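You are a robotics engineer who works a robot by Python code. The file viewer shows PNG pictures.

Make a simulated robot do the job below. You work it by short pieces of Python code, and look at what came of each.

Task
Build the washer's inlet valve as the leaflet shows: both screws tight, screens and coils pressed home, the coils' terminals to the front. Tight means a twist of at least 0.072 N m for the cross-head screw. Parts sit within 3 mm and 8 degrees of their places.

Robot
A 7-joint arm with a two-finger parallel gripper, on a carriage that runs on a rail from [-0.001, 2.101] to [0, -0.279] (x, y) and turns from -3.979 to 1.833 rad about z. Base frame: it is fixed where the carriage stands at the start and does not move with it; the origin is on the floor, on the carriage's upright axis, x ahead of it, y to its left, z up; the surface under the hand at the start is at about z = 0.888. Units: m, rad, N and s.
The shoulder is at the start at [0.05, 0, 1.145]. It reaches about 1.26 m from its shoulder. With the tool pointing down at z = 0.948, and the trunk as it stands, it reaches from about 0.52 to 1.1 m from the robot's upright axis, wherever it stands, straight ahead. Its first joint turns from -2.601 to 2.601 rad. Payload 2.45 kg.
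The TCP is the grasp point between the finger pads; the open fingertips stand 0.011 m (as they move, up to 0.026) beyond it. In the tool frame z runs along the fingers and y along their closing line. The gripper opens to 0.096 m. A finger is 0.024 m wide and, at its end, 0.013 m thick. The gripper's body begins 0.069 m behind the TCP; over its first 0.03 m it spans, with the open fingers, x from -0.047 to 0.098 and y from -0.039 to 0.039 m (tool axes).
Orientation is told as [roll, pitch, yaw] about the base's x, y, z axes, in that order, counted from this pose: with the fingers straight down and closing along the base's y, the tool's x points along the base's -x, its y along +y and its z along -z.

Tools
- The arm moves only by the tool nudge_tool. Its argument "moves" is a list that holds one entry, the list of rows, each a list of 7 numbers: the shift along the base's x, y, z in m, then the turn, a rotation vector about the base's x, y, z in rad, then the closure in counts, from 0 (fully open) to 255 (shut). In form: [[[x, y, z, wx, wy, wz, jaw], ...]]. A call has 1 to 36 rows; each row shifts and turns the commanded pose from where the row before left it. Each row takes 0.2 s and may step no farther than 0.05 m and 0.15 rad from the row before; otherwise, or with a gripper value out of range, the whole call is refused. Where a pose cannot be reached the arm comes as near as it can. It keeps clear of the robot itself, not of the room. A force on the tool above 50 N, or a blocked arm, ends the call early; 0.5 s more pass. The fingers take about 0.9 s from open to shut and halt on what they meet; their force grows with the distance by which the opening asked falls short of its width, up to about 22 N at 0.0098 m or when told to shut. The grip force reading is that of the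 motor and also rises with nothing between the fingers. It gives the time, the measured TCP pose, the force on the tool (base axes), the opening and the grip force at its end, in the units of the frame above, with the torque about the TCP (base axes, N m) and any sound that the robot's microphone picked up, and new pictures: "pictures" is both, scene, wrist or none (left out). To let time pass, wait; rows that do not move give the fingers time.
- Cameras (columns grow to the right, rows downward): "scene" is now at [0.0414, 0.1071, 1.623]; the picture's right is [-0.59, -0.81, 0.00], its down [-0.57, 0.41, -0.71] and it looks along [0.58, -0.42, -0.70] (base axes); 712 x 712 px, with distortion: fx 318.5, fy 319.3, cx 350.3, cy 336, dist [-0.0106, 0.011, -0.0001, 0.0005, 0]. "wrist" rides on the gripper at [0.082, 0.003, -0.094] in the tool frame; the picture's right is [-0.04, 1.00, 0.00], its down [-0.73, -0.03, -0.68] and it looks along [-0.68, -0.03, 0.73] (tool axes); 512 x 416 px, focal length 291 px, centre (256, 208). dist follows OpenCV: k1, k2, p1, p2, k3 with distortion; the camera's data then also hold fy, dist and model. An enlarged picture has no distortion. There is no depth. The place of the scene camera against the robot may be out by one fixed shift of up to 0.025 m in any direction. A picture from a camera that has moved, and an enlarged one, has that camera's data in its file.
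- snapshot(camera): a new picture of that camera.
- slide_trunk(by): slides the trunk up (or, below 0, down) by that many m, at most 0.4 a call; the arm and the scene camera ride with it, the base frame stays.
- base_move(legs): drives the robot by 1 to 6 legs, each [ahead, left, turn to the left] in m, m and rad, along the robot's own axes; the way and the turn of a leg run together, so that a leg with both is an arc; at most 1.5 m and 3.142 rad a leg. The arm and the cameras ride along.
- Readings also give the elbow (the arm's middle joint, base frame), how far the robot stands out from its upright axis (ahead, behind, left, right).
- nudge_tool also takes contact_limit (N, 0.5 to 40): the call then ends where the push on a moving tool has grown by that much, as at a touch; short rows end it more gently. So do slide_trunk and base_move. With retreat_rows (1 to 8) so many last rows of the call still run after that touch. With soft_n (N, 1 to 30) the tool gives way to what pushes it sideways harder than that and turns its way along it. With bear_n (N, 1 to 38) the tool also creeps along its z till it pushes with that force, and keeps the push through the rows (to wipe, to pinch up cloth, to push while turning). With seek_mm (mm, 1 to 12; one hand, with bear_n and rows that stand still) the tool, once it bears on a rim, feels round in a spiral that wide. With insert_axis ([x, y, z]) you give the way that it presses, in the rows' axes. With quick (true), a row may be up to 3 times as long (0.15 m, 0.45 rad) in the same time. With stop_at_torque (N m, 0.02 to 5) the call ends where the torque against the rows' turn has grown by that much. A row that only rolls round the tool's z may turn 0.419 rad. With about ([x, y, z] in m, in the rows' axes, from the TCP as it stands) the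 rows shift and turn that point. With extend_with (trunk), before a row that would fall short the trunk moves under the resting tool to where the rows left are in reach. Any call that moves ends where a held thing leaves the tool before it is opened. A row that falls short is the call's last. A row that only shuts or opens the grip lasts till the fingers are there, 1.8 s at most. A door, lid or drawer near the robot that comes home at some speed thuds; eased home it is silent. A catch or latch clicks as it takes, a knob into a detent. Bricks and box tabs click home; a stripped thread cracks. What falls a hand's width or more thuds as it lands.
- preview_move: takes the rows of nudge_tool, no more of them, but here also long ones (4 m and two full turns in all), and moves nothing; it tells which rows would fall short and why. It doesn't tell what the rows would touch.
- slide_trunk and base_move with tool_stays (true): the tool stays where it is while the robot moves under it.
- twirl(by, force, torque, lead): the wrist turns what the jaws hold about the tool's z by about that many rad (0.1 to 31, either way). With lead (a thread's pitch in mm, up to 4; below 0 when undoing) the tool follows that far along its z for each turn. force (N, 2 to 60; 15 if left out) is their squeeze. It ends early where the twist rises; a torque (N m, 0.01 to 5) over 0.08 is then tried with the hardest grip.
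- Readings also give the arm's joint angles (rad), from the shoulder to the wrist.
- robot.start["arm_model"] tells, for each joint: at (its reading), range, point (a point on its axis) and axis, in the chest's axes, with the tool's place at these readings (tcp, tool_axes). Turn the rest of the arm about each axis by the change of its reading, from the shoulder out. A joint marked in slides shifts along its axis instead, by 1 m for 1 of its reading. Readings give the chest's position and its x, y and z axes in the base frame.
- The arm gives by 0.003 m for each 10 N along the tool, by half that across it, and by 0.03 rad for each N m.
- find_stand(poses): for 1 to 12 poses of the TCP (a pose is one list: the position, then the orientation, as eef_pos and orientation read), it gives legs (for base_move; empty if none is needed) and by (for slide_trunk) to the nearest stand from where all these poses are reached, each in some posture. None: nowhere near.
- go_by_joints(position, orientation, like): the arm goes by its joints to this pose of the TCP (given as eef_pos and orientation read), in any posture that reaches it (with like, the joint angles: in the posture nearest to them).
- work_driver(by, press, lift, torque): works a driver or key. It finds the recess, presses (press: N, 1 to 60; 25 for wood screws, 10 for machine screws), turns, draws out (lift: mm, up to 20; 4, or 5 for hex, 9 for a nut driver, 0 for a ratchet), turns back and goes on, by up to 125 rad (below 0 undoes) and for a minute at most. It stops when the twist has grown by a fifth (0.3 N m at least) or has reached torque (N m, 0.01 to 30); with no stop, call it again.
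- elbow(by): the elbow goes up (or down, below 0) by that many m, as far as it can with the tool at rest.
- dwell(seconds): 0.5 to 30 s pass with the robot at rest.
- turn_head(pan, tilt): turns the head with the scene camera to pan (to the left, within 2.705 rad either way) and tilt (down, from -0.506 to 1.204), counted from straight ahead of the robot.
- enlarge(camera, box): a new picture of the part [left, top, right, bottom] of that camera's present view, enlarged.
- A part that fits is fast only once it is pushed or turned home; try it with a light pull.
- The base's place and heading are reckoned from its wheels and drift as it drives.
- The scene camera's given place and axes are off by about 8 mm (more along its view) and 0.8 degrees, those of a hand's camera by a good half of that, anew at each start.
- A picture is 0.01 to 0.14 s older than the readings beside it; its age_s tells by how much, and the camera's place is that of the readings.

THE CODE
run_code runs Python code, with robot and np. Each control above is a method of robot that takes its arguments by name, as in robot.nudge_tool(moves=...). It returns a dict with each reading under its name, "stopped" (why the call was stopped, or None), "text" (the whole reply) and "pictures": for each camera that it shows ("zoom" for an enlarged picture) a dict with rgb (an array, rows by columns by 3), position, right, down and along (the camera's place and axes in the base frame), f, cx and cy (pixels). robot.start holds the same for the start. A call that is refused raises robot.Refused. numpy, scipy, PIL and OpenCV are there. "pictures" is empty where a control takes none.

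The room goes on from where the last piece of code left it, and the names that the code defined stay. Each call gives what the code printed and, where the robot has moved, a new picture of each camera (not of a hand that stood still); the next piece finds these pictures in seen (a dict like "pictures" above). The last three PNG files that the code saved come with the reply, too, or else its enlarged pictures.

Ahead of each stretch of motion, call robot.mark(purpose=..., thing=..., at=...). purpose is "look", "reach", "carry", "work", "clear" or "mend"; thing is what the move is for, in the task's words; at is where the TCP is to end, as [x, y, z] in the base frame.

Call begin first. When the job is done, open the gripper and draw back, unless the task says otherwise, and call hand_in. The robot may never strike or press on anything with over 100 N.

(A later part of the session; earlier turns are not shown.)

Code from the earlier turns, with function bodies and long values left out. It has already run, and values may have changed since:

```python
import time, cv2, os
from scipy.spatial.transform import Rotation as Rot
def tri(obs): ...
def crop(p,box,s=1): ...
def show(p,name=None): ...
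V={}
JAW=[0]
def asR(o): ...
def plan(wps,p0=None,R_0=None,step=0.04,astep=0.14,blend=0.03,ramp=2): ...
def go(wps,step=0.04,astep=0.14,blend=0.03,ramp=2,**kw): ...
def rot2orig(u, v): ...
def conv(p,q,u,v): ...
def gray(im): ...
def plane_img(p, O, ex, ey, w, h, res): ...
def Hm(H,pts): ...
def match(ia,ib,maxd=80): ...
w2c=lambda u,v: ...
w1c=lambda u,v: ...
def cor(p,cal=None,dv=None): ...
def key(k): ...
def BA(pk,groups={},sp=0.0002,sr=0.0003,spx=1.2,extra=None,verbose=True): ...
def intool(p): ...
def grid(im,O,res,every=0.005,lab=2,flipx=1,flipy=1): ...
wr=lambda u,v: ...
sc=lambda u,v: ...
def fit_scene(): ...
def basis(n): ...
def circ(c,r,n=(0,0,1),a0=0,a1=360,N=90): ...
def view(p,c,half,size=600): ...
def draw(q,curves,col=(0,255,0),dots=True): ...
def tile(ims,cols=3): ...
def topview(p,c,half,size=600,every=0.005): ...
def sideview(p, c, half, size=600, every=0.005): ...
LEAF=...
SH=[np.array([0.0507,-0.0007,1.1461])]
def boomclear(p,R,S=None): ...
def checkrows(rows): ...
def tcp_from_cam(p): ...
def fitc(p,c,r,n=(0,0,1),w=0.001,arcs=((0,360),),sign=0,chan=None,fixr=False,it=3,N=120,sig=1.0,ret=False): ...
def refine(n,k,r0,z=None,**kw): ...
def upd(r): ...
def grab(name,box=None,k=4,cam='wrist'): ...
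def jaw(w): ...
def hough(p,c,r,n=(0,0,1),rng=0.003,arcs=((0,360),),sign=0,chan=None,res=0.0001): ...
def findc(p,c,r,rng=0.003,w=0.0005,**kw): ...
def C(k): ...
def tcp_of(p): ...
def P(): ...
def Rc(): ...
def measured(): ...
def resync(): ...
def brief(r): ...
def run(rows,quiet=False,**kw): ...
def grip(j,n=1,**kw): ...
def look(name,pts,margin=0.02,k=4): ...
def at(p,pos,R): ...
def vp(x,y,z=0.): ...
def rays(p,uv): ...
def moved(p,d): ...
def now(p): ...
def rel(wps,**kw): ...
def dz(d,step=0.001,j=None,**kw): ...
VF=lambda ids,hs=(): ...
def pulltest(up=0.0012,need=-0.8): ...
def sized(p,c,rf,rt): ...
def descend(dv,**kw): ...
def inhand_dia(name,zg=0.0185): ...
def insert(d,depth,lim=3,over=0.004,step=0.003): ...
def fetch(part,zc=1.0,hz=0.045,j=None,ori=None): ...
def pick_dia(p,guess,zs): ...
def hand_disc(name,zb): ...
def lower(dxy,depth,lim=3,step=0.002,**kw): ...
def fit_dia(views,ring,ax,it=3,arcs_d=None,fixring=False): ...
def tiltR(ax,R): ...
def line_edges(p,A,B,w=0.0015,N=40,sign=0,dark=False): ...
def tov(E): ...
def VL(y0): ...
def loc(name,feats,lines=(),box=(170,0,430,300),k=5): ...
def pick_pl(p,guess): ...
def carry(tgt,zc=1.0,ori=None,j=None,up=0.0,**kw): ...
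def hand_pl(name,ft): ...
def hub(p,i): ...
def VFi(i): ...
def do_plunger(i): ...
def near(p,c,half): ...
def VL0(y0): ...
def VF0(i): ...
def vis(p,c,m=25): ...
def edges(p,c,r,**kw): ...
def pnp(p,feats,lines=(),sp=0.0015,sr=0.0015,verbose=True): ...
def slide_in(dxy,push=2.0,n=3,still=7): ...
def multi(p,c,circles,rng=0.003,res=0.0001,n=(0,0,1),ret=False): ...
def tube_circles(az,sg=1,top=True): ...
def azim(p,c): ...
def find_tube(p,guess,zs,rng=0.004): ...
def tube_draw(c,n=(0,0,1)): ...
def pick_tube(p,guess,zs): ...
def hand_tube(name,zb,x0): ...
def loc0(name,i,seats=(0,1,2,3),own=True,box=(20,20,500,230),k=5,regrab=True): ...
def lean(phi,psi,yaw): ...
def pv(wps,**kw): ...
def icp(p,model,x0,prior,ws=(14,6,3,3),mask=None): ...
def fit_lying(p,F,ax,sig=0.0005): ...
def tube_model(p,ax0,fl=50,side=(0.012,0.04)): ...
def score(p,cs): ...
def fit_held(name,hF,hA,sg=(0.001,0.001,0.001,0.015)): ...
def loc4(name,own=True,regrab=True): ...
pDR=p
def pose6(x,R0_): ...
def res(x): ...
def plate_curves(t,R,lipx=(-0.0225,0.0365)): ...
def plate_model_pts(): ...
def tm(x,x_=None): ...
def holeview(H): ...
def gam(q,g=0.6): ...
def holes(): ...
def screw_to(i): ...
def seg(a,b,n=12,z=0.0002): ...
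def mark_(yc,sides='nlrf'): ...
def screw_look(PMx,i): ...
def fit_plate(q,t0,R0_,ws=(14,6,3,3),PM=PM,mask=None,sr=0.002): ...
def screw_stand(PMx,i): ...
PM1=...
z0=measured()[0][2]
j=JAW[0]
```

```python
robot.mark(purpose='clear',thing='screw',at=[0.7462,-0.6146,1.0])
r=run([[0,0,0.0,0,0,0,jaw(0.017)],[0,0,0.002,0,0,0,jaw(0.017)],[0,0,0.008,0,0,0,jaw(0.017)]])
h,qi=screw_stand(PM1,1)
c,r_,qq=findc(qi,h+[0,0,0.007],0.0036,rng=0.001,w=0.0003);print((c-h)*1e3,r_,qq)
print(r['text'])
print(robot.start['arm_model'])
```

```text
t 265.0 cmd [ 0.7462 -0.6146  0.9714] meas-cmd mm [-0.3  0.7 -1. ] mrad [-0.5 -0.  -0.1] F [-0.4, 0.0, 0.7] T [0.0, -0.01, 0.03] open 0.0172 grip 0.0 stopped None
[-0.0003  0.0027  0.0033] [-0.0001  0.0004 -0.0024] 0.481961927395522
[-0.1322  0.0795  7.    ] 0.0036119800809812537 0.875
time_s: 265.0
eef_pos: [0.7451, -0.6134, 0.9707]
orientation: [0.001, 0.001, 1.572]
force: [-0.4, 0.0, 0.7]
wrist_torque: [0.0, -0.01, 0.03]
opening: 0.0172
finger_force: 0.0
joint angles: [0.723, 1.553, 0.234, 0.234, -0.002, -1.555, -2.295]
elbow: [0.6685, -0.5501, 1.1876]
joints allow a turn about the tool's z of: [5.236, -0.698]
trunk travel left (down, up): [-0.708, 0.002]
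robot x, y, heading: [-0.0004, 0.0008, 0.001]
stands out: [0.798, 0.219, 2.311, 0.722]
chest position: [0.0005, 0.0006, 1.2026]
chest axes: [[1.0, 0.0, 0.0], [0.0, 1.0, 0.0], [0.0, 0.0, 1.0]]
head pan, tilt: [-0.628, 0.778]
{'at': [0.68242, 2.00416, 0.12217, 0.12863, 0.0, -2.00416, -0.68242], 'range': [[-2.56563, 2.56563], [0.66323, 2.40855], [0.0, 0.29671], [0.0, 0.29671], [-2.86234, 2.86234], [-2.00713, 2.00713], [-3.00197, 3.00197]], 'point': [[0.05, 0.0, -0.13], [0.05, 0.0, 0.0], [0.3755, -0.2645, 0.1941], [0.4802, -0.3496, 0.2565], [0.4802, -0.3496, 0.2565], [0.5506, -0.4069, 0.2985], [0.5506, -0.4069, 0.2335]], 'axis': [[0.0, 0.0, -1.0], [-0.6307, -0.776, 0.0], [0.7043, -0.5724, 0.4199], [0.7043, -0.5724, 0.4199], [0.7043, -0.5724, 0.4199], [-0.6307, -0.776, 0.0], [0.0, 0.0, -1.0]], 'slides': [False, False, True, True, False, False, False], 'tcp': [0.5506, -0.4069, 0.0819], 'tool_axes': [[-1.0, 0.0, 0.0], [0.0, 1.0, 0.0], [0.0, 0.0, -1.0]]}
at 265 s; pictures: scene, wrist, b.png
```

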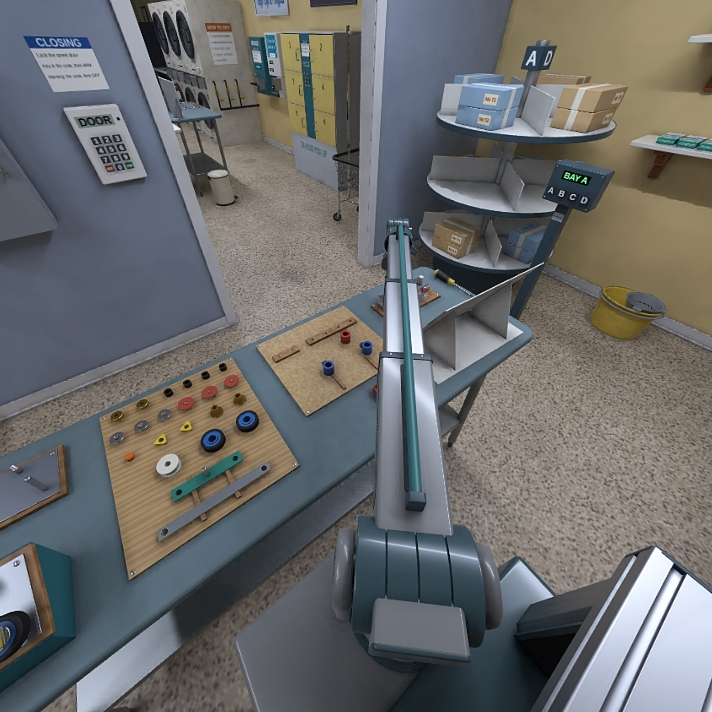

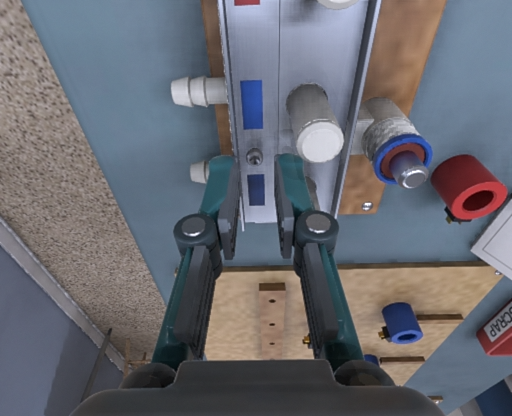

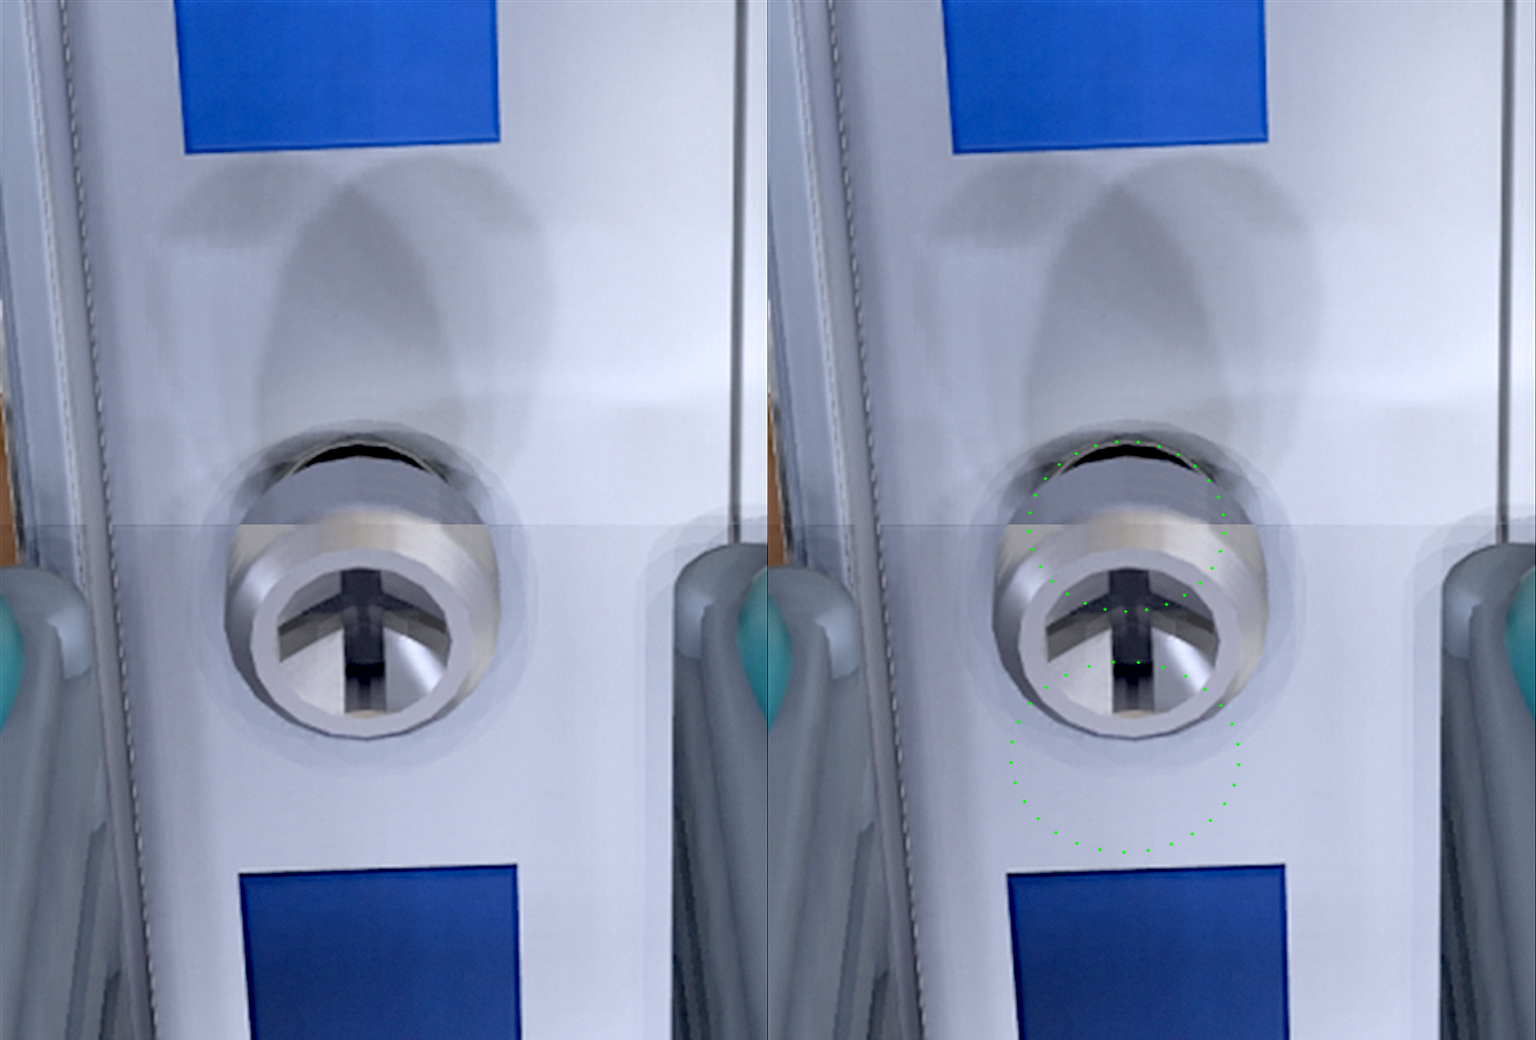

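```python
print(pDR['position'],pDR['along'],pDR['rgb'].shape)
show(pDR,'a.png')
grab('s8',[425,258,475,303],12,cam='scene');show(V['s8'],'b.png')
print(LEAF.shape,LEAF.min(0),LEAF.max(0),LEAF[np.argmax(LEAF[:,2]+LEAF[:,1])])
show(topview(pDR,np.array([0.70,-0.89,0.896]),0.10,1200,0.01),'c.png')
```

```text
[ 0.7113 -0.5116  1.1126] [ 0.0677 -0.4628 -0.8839] (1650, 1600, 3)
(120, 3) [ 0.3706 -0.8881  0.884 ] [ 0.547  -0.4664  1.1446] [ 0.395  -0.4664  1.1446]
at 265 s; pictures: a.png, b.png, c.png
```

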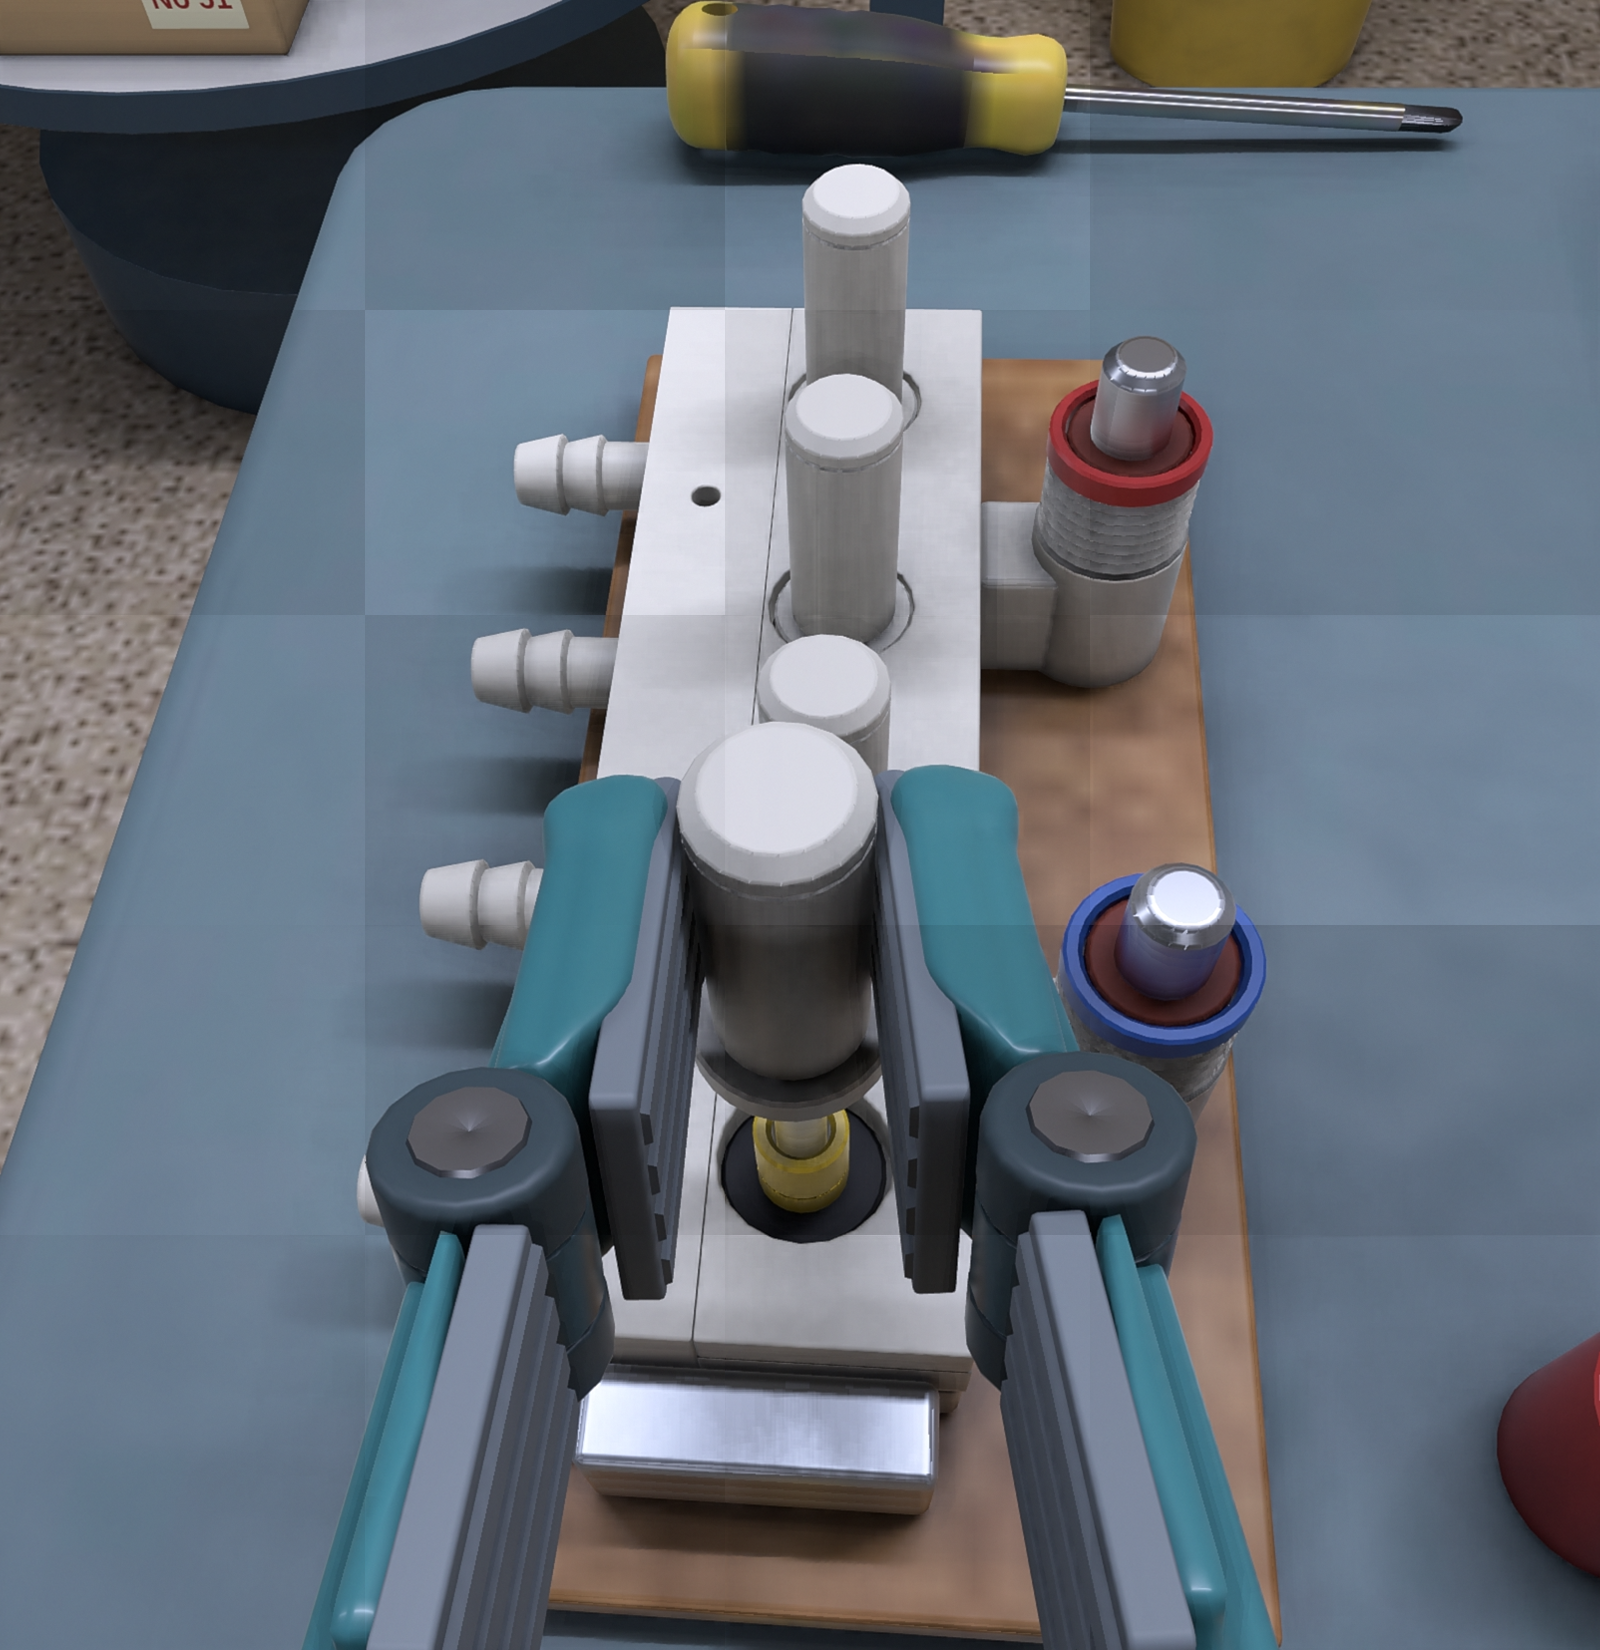

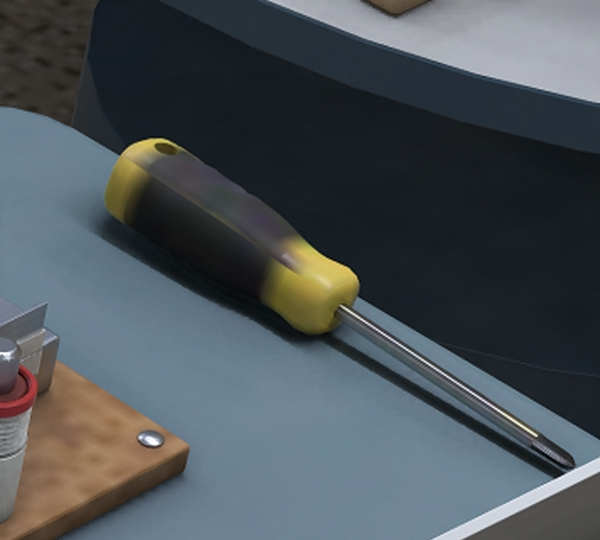

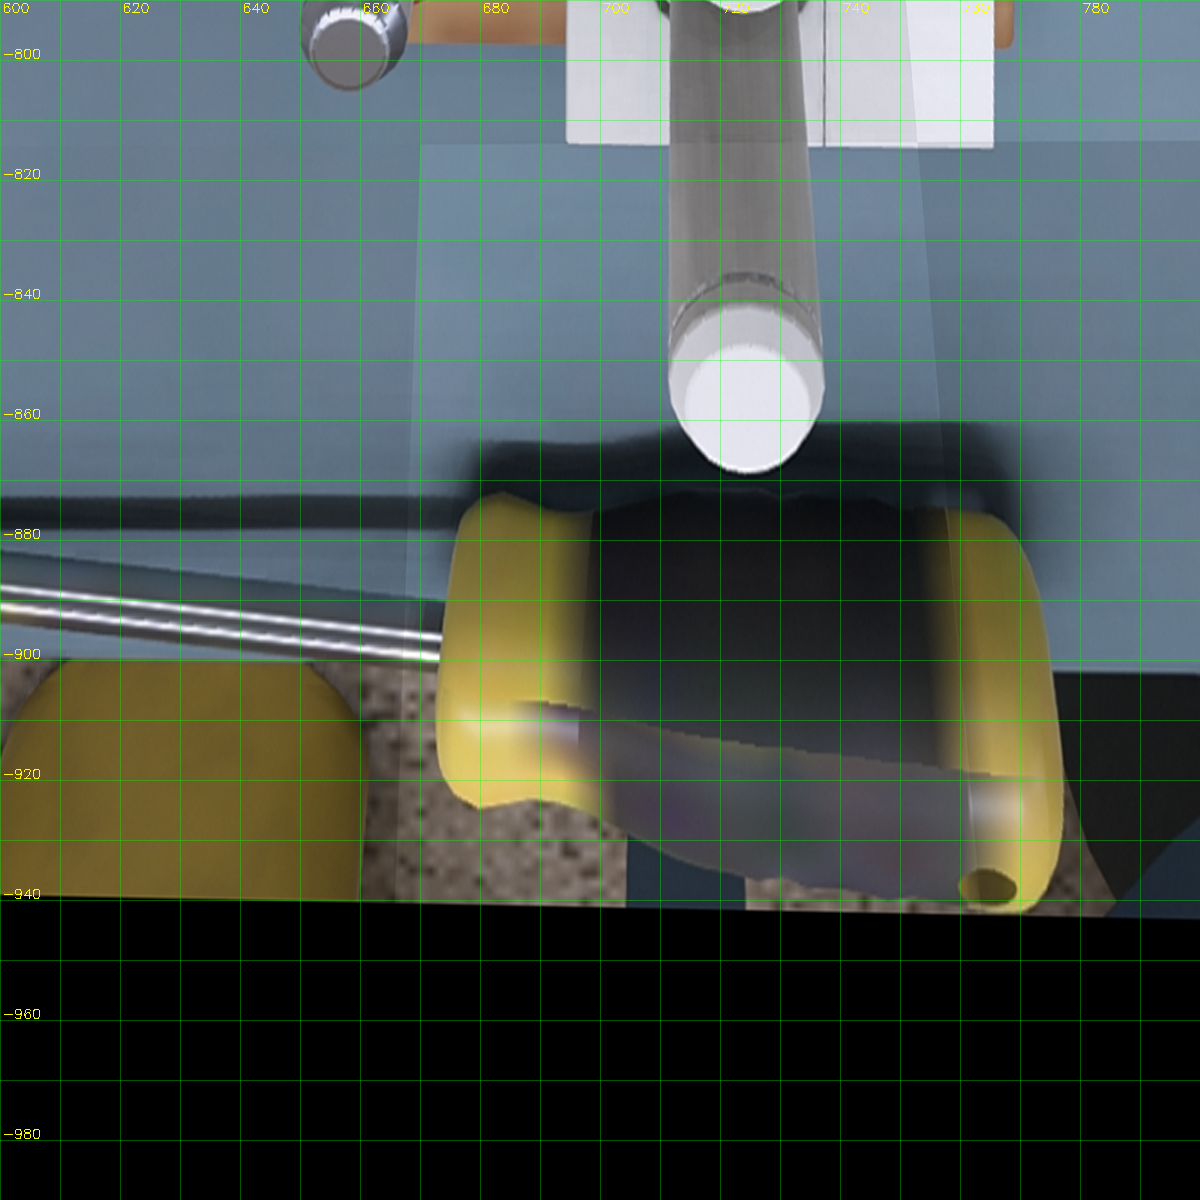

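```python
q8=C('s8')
X,e=tri([(pDR,1461,119),(q8,574,465)]);print('tip',X,e)
X2,e=tri([(pDR,1066,96),(q8,343,310)]);print('neck',X2,e)
X3,e=tri([(pDR,718,9),(q8,167,149)]);print('hang hole',X3,e)
print(SH)
def hand_for(G,phi,pit,e=0.002,ext=0.0255,yaw=0.):
    R=Rot.from_rotvec([-phi,0,0]).as_matrix()@Rot.from_rotvec([0,pit,0]).as_matrix()@asR(yaw)
    return np.array(G)-R[:,2]*(ext-e),R
for gx in (0.725,0.735,0.745):
  for pit in (-0.04,0,0.04):
    for phi in np.radians([24,26,27,28,30]):
        p_,R_=hand_for([gx,-0.902,0.897],phi,pit)
        c_,L=boomclear(p_,R_)
        if c_>0.0 and L<1.056: print(gx,pit,round(np.degrees(phi)),round(c_*1e3,1),round(L,4),p_-R_[:,2]*0.2166)
```

```text
tip [ 0.5705 -0.9063  0.884 ] [0.00011406759414362269, 0.00011406759414352047]
neck [ 0.672  -0.9069  0.8902] [2.2827618939435308e-05, 2.28276189394426e-05]
hang hole [ 0.7612 -0.91    0.9098] [0.0003442871549176107, 0.0003442871549169301]
[array([0.0505, 0.0006, 1.2028])]
at 265 s; pictures: none, as the robot has not moved
```

```python
from scipy.optimize import minimize
for by in (0.03,0,-0.025,-0.05,-0.08):
    S=SH[0]+[0,by,0]
    for cl in (0.0,0.003):
        best=None
        for b in np.radians(np.arange(38,56,0.05)):
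            Wz=1.112;hd=np.sqrt(1.052**2-(S[2]-Wz)**2);W=np.array([S[0]+hd*np.cos(b),S[1]-hd*np.sin(b),Wz])
            c_,L=boomclear(W-[0,0,0.2166],asR(0.),S)
            if c_>=cl: best=W
            else: break
        print(by,cl,best,np.degrees(np.arcsin((0.907+best[1])/0.24)))
grab('s9',[395,300,470,380],8,cam='scene');show(V['s9'],'a.png')
show(seen['scene'] if 'scene' in seen else V['s9'],'b.png')
print(LEAF[::10])
```

```text
0.03 0.0 [ 0.7263 -0.7705  1.112 ] 34.66168548344933
0.03 0.003 [ 0.7305 -0.767   1.112 ] 35.69841360142608
0 0.0 [ 0.7498 -0.7801  1.112 ] 31.91985982248828
0 0.003 [ 0.7559 -0.7746  1.112 ] 33.48480364531574
-0.025 0.0 [ 0.7719 -0.7846  1.112 ] 30.651034567862418
-0.025 0.003 [ 0.7772 -0.7796  1.112 ] 32.06432033203793
-0.05 0.0 [ 0.7948 -0.7873  1.112 ] 29.928459841951096
-0.05 0.003 [ 0.7993 -0.7827  1.112 ] 31.192877121835245
-0.08 0.0 [ 0.822  -0.7888  1.112 ] 29.50059237248969
-0.08 0.003 [ 0.8275 -0.7827  1.112 ] 31.182801491082618
[[ 0.395  -0.4664  1.1446]
 [ 0.3909 -0.5379  1.1444]
 [ 0.3867 -0.6093  1.1442]
 [ 0.3826 -0.6808  1.144 ]
 [ 0.3785 -0.7523  1.1438]
 [ 0.3743 -0.8238  1.1436]
 [ 0.395  -0.4664  1.1446]
 [ 0.4208 -0.468   1.1004]
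 [ 0.4465 -0.4697  1.0563]
 [ 0.4723 -0.4713  1.0121]
 [ 0.4981 -0.4729  0.9679]
 [ 0.5238 -0.4745  0.9238]]
at 265 s; pictures: a.png, b.png
```

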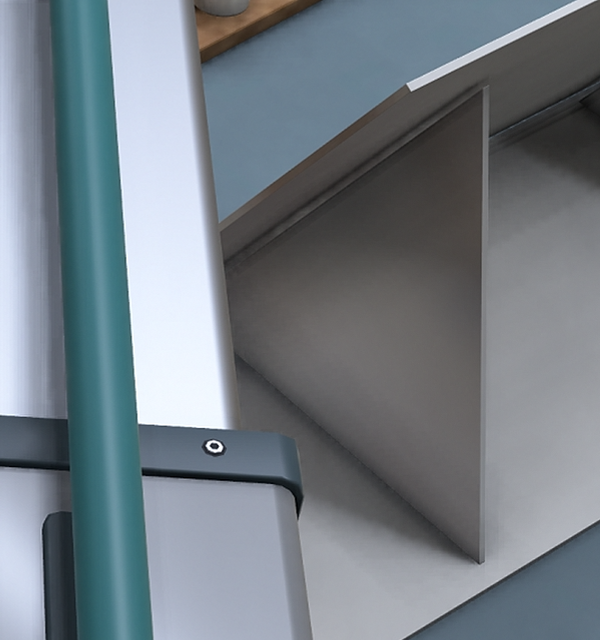

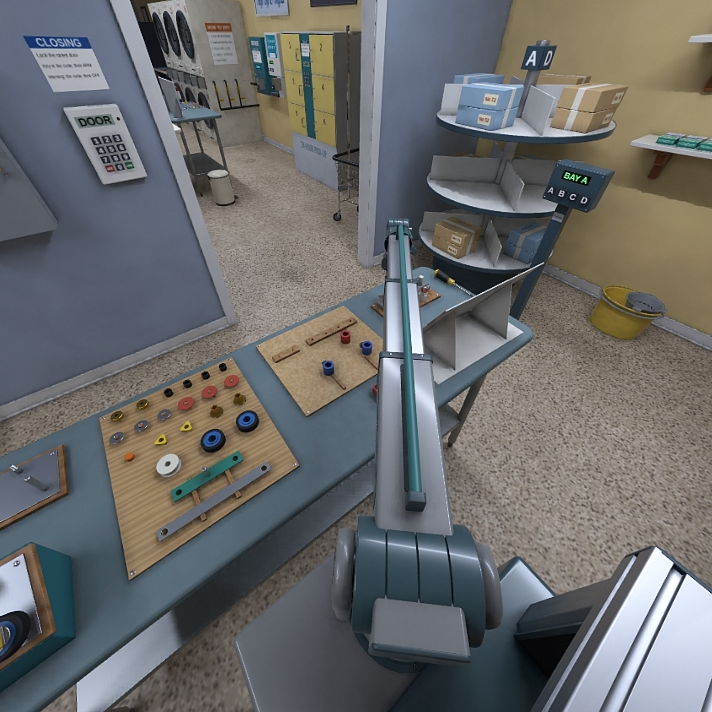

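```python
for k in V:
    if k[0]=='s': print(k,V[k]['rgb'].shape,V[k].get('tcp'))
grab('s10',[365,210,465,400],8,cam='scene');q=C('s10')
mp,mR=measured();W=mp-mR[:,2]*0.2166;S=SH[0];e=(W-S)/np.linalg.norm(W-S);lat=np.cross([0,0,1],e);lat/=np.linalg.norm(lat);up=np.cross(e,lat)
print(np.linalg.norm(W-S),(q['position']-S)@lat,(q['position']-S)@up,(q['position']-S)@e)
im,_=plane_img(q,S+e*0.95+lat*0.08+up*0.04,-lat,-e,640,1600,0.0004)
im,_=plane_img(q,S+e*0.95+lat*0.08+up*0.04,-lat,-e,400,1600,0.0004)
im=cv2.resize(im,(1200,1600),interpolation=cv2.INTER_CUBIC)
for k in range(-8,9):
    x=int((0.08-k*0.01)/0.0004*3);cv2.line(im,(x,0),(x,25),(0,255,0),1);cv2.putText(im,str(k*10),(x-10,40),0,0.5,(255,255,0),1)
for s_ in np.arange(0.35,0.95,0.05):
    y=int((0.95-s_)/0.0004);cv2.putText(im,f'{s_:.2f}',(2,y),0,0.5,(255,255,0),1)
show(im,'a.png');show(q,'b.png')
```

```text
s0 (1140, 2040, 3) None
s1 (1140, 2040, 3) (array([ 0.6186, -0.56  ,  1.2596]), array([-0.001,  0.001, -1.5  ]))
s2 (600, 720, 3) (array([ 0.6109, -0.7005,  1.3399]), array([ 0.   ,  0.002, -2.948]))
s3 (1710, 1260, 3) None
s4 (600, 840, 3) (array([ 0.7873, -0.1673,  0.9557]), array([ 0.003, -0.004, -1.577]))
s5 (420, 540, 3) (array([ 0.7825, -0.1281,  0.947 ]), array([ 0.    ,  0.    , -1.5708]))
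s6 (420, 540, 3) (array([ 0.7355, -0.4137,  0.958 ]), array([ 0.    ,  0.    , -1.5708]))
s7 (420, 540, 3) (array([ 0.5245, -0.1885,  0.965 ]), array([-0.0014,  0.057 ,  1.5468]))
s8 (540, 600, 3) (array([ 0.7462, -0.6146,  0.9714]), array([0.0019, 0.0004, 1.5726]))
s9 (640, 600, 3) (array([ 0.7462, -0.6146,  0.9714]), array([0.0019, 0.0004, 1.5726]))
0.9282514348133163 0.06766566505991868 0.4619682637059896 -0.0922188274151144
at 265 s; pictures: a.png, b.png
```

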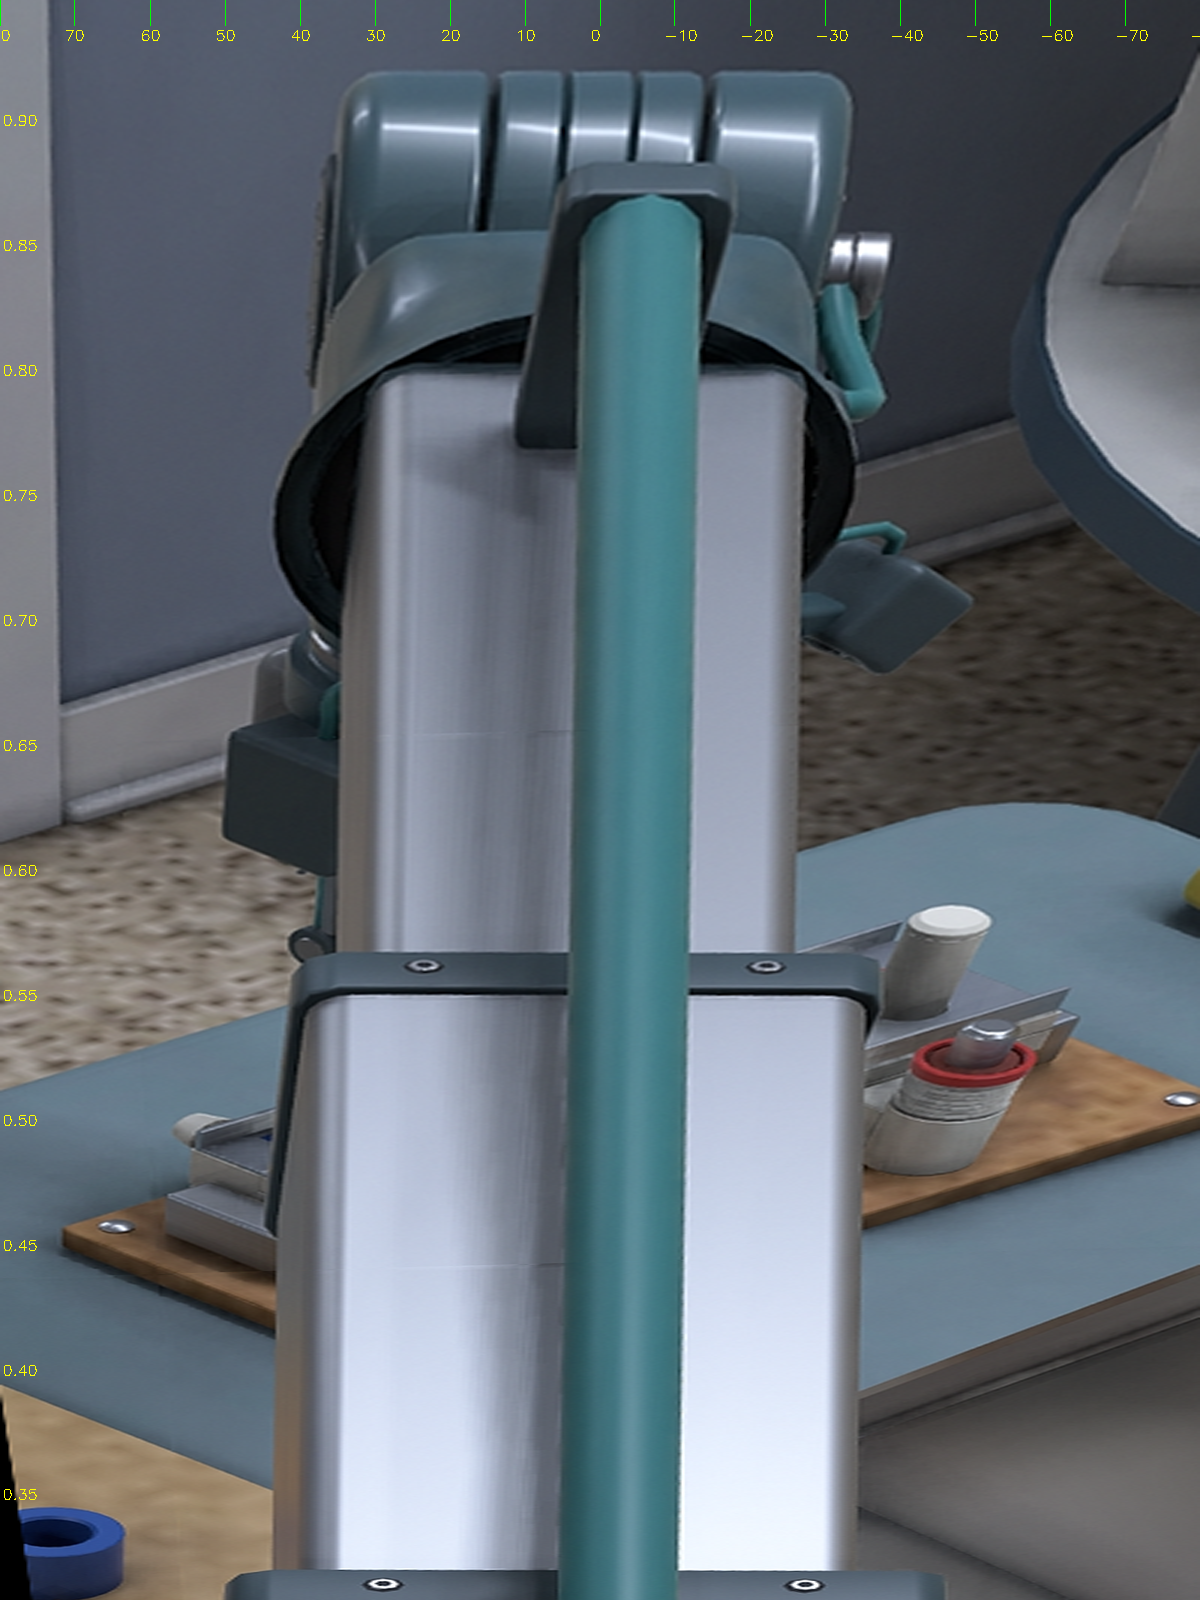

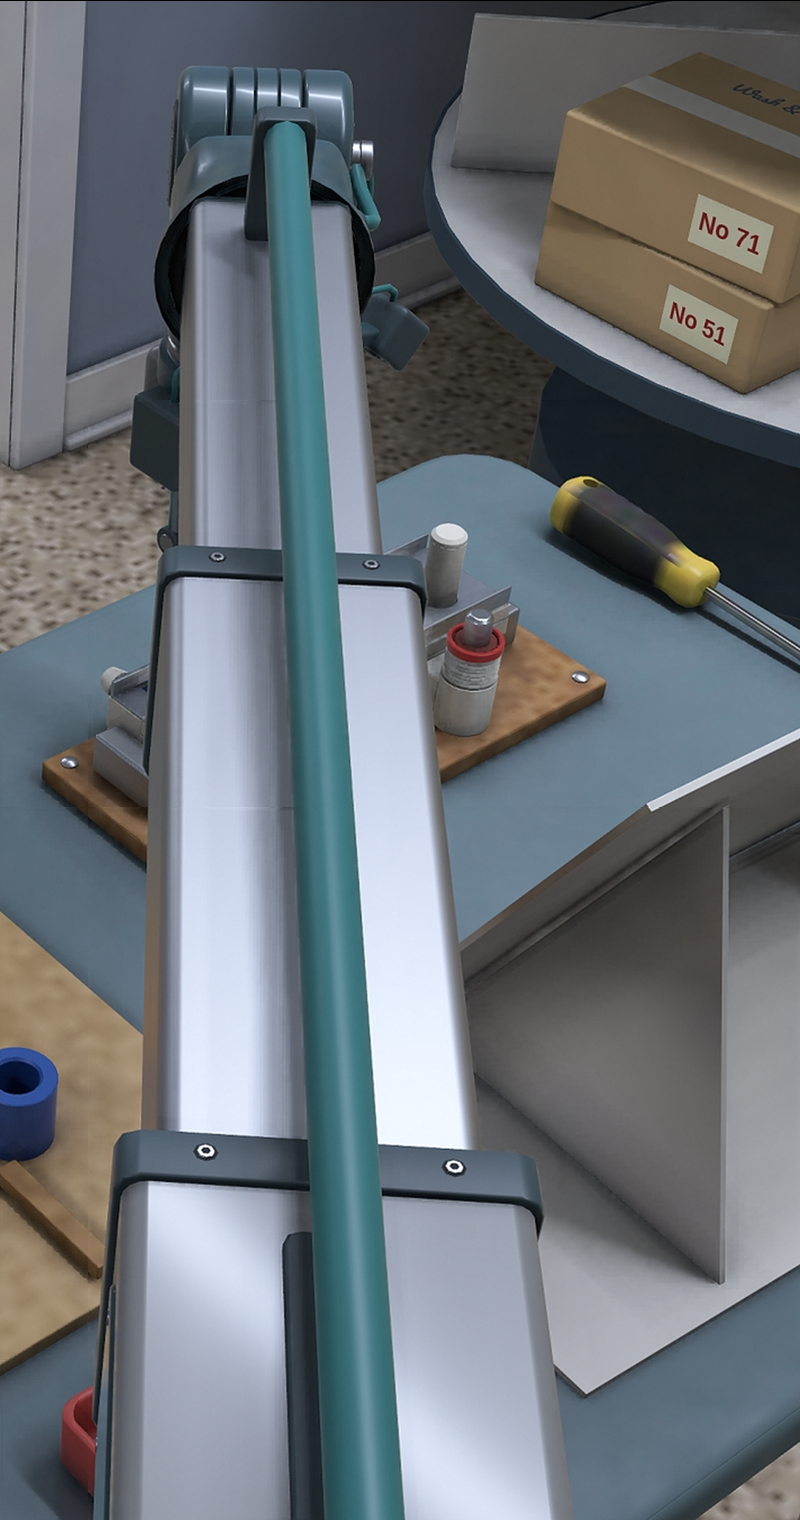

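```python
grab('i',[170,140,345,330],8);t=intool(V['i'])
im,_=plane_img(t,np.array([0.012,-0.045,0.035]),[0,1,0],[0,0,-1],1125,1000,0.00008)
show(grid(im,(-0.045,0.035),0.00008,0.005,1,flipy=-1),'a.png')
```

```text
at 265 s; pictures: a.png
```

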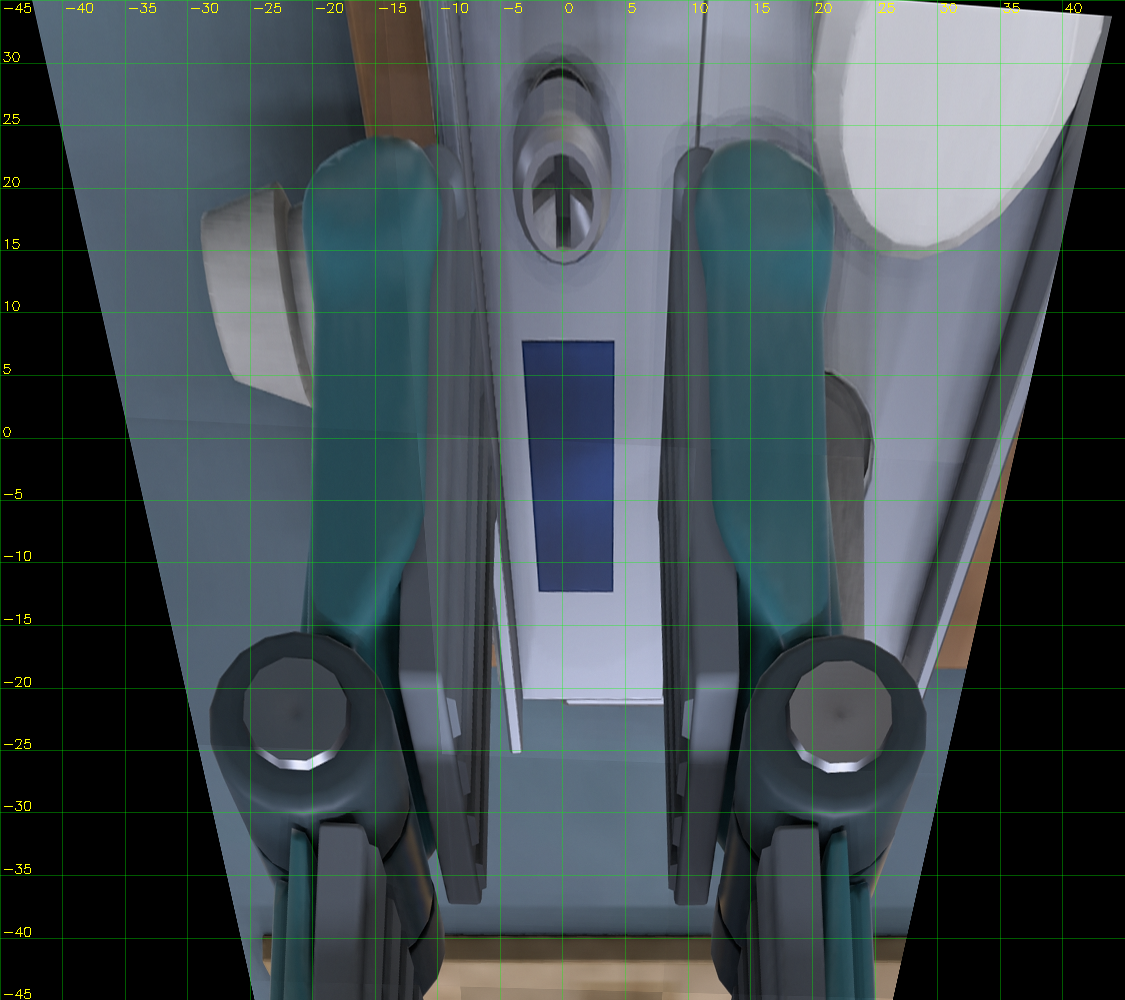

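```python
def boomclear2(p,R,S=None):
    S=SH[0] if S is None else S
    W=np.array(p)-R[:,2]*0.2166;Lb=np.linalg.norm(W-S);e=(W-S)/Lb;lat=np.cross([0,0,1],e);lat/=np.linalg.norm(lat);up=np.cross(e,lat)
    d=LEAF2-S;a=d@e;m=(a>0)&(a<Lb+0.04)
    if not m.any(): return 1.,Lb
    q3=(Lb-0.46)/2;sc=0.555+q3-0.234
    hw=np.where(a<0.33,0.048,np.where(a<sc-0.01,0.037,np.where(a<sc+0.022,0.040,np.where(a<Lb-0.14,0.030,0.05))))
    dx=(np.abs(d@lat)-hw)[m];dz=(np.abs(d@up)-hw)[m]
    return float(np.min(np.where((dx<0)&(dz<0),np.maximum(dx,dz),np.hypot(np.maximum(dx,0),np.maximum(dz,0))))),Lb
LEAF2=np.vstack([np.linspace(LEAF[0],LEAF[59],200),np.linspace(LEAF[60],LEAF[119],200)])
def checkrows2(rows,S=None):
    p=P();R=Rc();out=[]
    for r_ in rows:
        p=p+r_[:3];R=Rot.from_rotvec(r_[3:6]).as_matrix()@R;out.append(boomclear2(p,R,S))
    out=np.array(out);return out[:,0].min().round(4),out[:,1].max().round(4),out[:,1].min().round(4)
for gx in (0.748,0.752,0.756):
    for phi in (29.5,30.5,31.5):
        p_,R_=hand_for([gx,-0.907,0.8952],np.radians(phi),0.0,e=0.002,ext=0.0262)
        print(gx,phi,np.round(boomclear2(p_,R_),4),np.round(boomclear(p_,R_),4))
pg,RG=hand_for([0.752,-0.907,0.8952],np.radians(31),0.0,e=0.002,ext=0.0262)
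pre=pg-RG[:,2]*0.035
p0=P()
wps=[((p0[0],p0[1],1.02),None,jaw(0.025)),(pre-RG[:,2]*0.075,RG,jaw(0.040)),(pre,RG,jaw(0.040))]
rows=plan(wps,blend=0.03,step=0.035);print(pre,len(rows),checkrows2(rows),checkrows(rows))
print(pv([(w[0],w[1]) for w in wps]+[(pg,RG)]))
```

```text
0.748 29.5 [0.0001 1.0577] [-0.0036  1.0577]
0.748 30.5 [0.001  1.0552] [-0.0038  1.0552]
0.748 31.5 [0.0016 1.0527] [-0.0025  1.0527]
0.752 29.5 [0.0018 1.0603] [-0.0034  1.0603]
0.752 30.5 [0.0025 1.0578] [-0.0022  1.0578]
0.752 31.5 [0.0032 1.0553] [-0.0019  1.0553]
0.756 29.5 [0.0033 1.063 ] [-0.0018  1.063 ]
0.756 30.5 [0.0041 1.0605] [-0.0005  1.0605]
0.756 31.5 [0.0048 1.058 ] [-0.0009  1.058 ]
[ 0.752  -0.8765  0.9459] 18 (np.float64(0.0155), np.float64(1.0408), np.float64(0.9289)) (np.float64(0.009336395351764485), np.float64(1.0407888156028777))
would fall short: row 4 (row 4: joint 3, 4 at its end (1 is at the shoulder); short by 0.006 m and 0.0 rad; no clear posture reaches the last pose from here; with extend_with the robot looks for a place from which the rows are in reach)
at 265 s; pictures: scene, wrist
```

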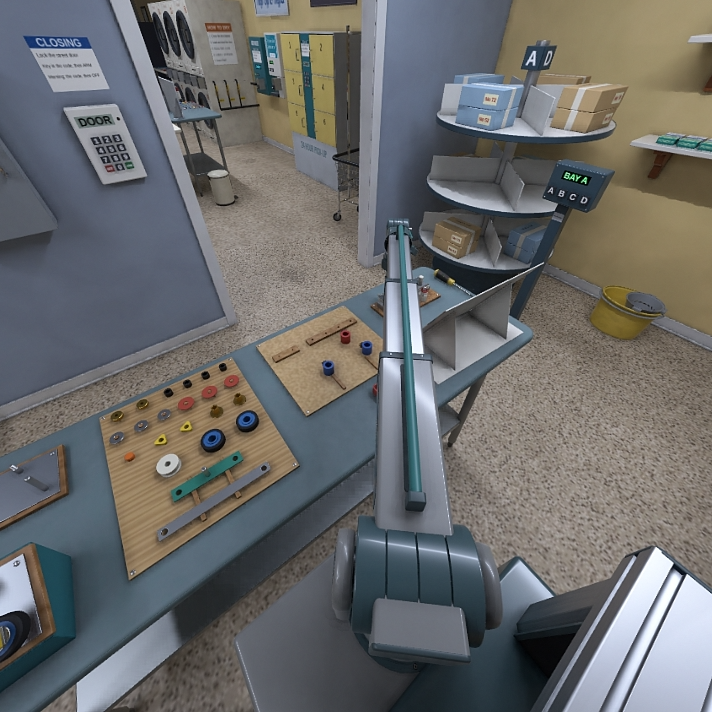

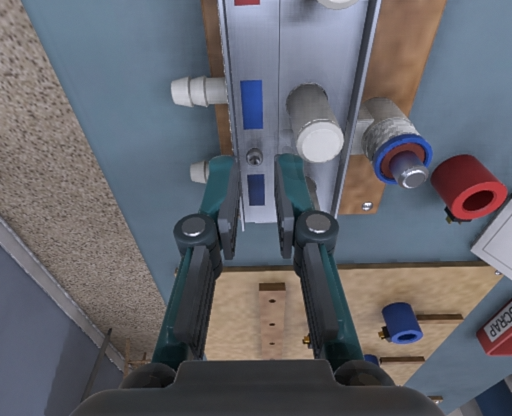

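```python
pg,RG=hand_for([0.752,-0.906,0.8952],np.radians(33),0.0,e=0.001,ext=0.0262)
print(boomclear2(pg,RG))
pre=pg-RG[:,2]*0.033
p0=P()
wps=[((p0[0],p0[1],1.02),None,jaw(0.025)),(pre-RG[:,2]*0.075,RG,jaw(0.040)),(pre,RG,jaw(0.040))]
rows=plan(wps,blend=0.03,step=0.035);print(pre,len(rows),checkrows2(rows),checkrows(rows))
print(pv([(w[0],w[1]) for w in wps]+[(pg,RG)]))
robot.mark(purpose='reach',thing='screwdriver',at=[float(x) for x in pg])
r=run(rows)
grab('f',[100,0,420,300],4);show(V['f'],'a.png')
grab('s10',[385,210,485,400],8,cam='scene');show(V['s10'],'b.png')
```

```text
(0.004895243283869096, np.float64(1.0505079804825541))
[ 0.752  -0.8743  0.944 ] 18 (np.float64(0.0158), np.float64(1.0349), np.float64(0.9289)) (np.float64(0.011000874694462393), np.float64(1.0348911339903286))
every row is in reach
t 269.2 cmd [ 0.752  -0.8743  0.944 ] meas-cmd mm [ 0.2 -0.7 -0.4] mrad [-3.9 -1.6 -1. ] F [0.1, -0.6, -0.2] T [-0.03, -0.01, 0.03] open 0.0405 grip 0.1 stopped None
at 269 s; pictures: scene, wrist, a.png, b.png
```

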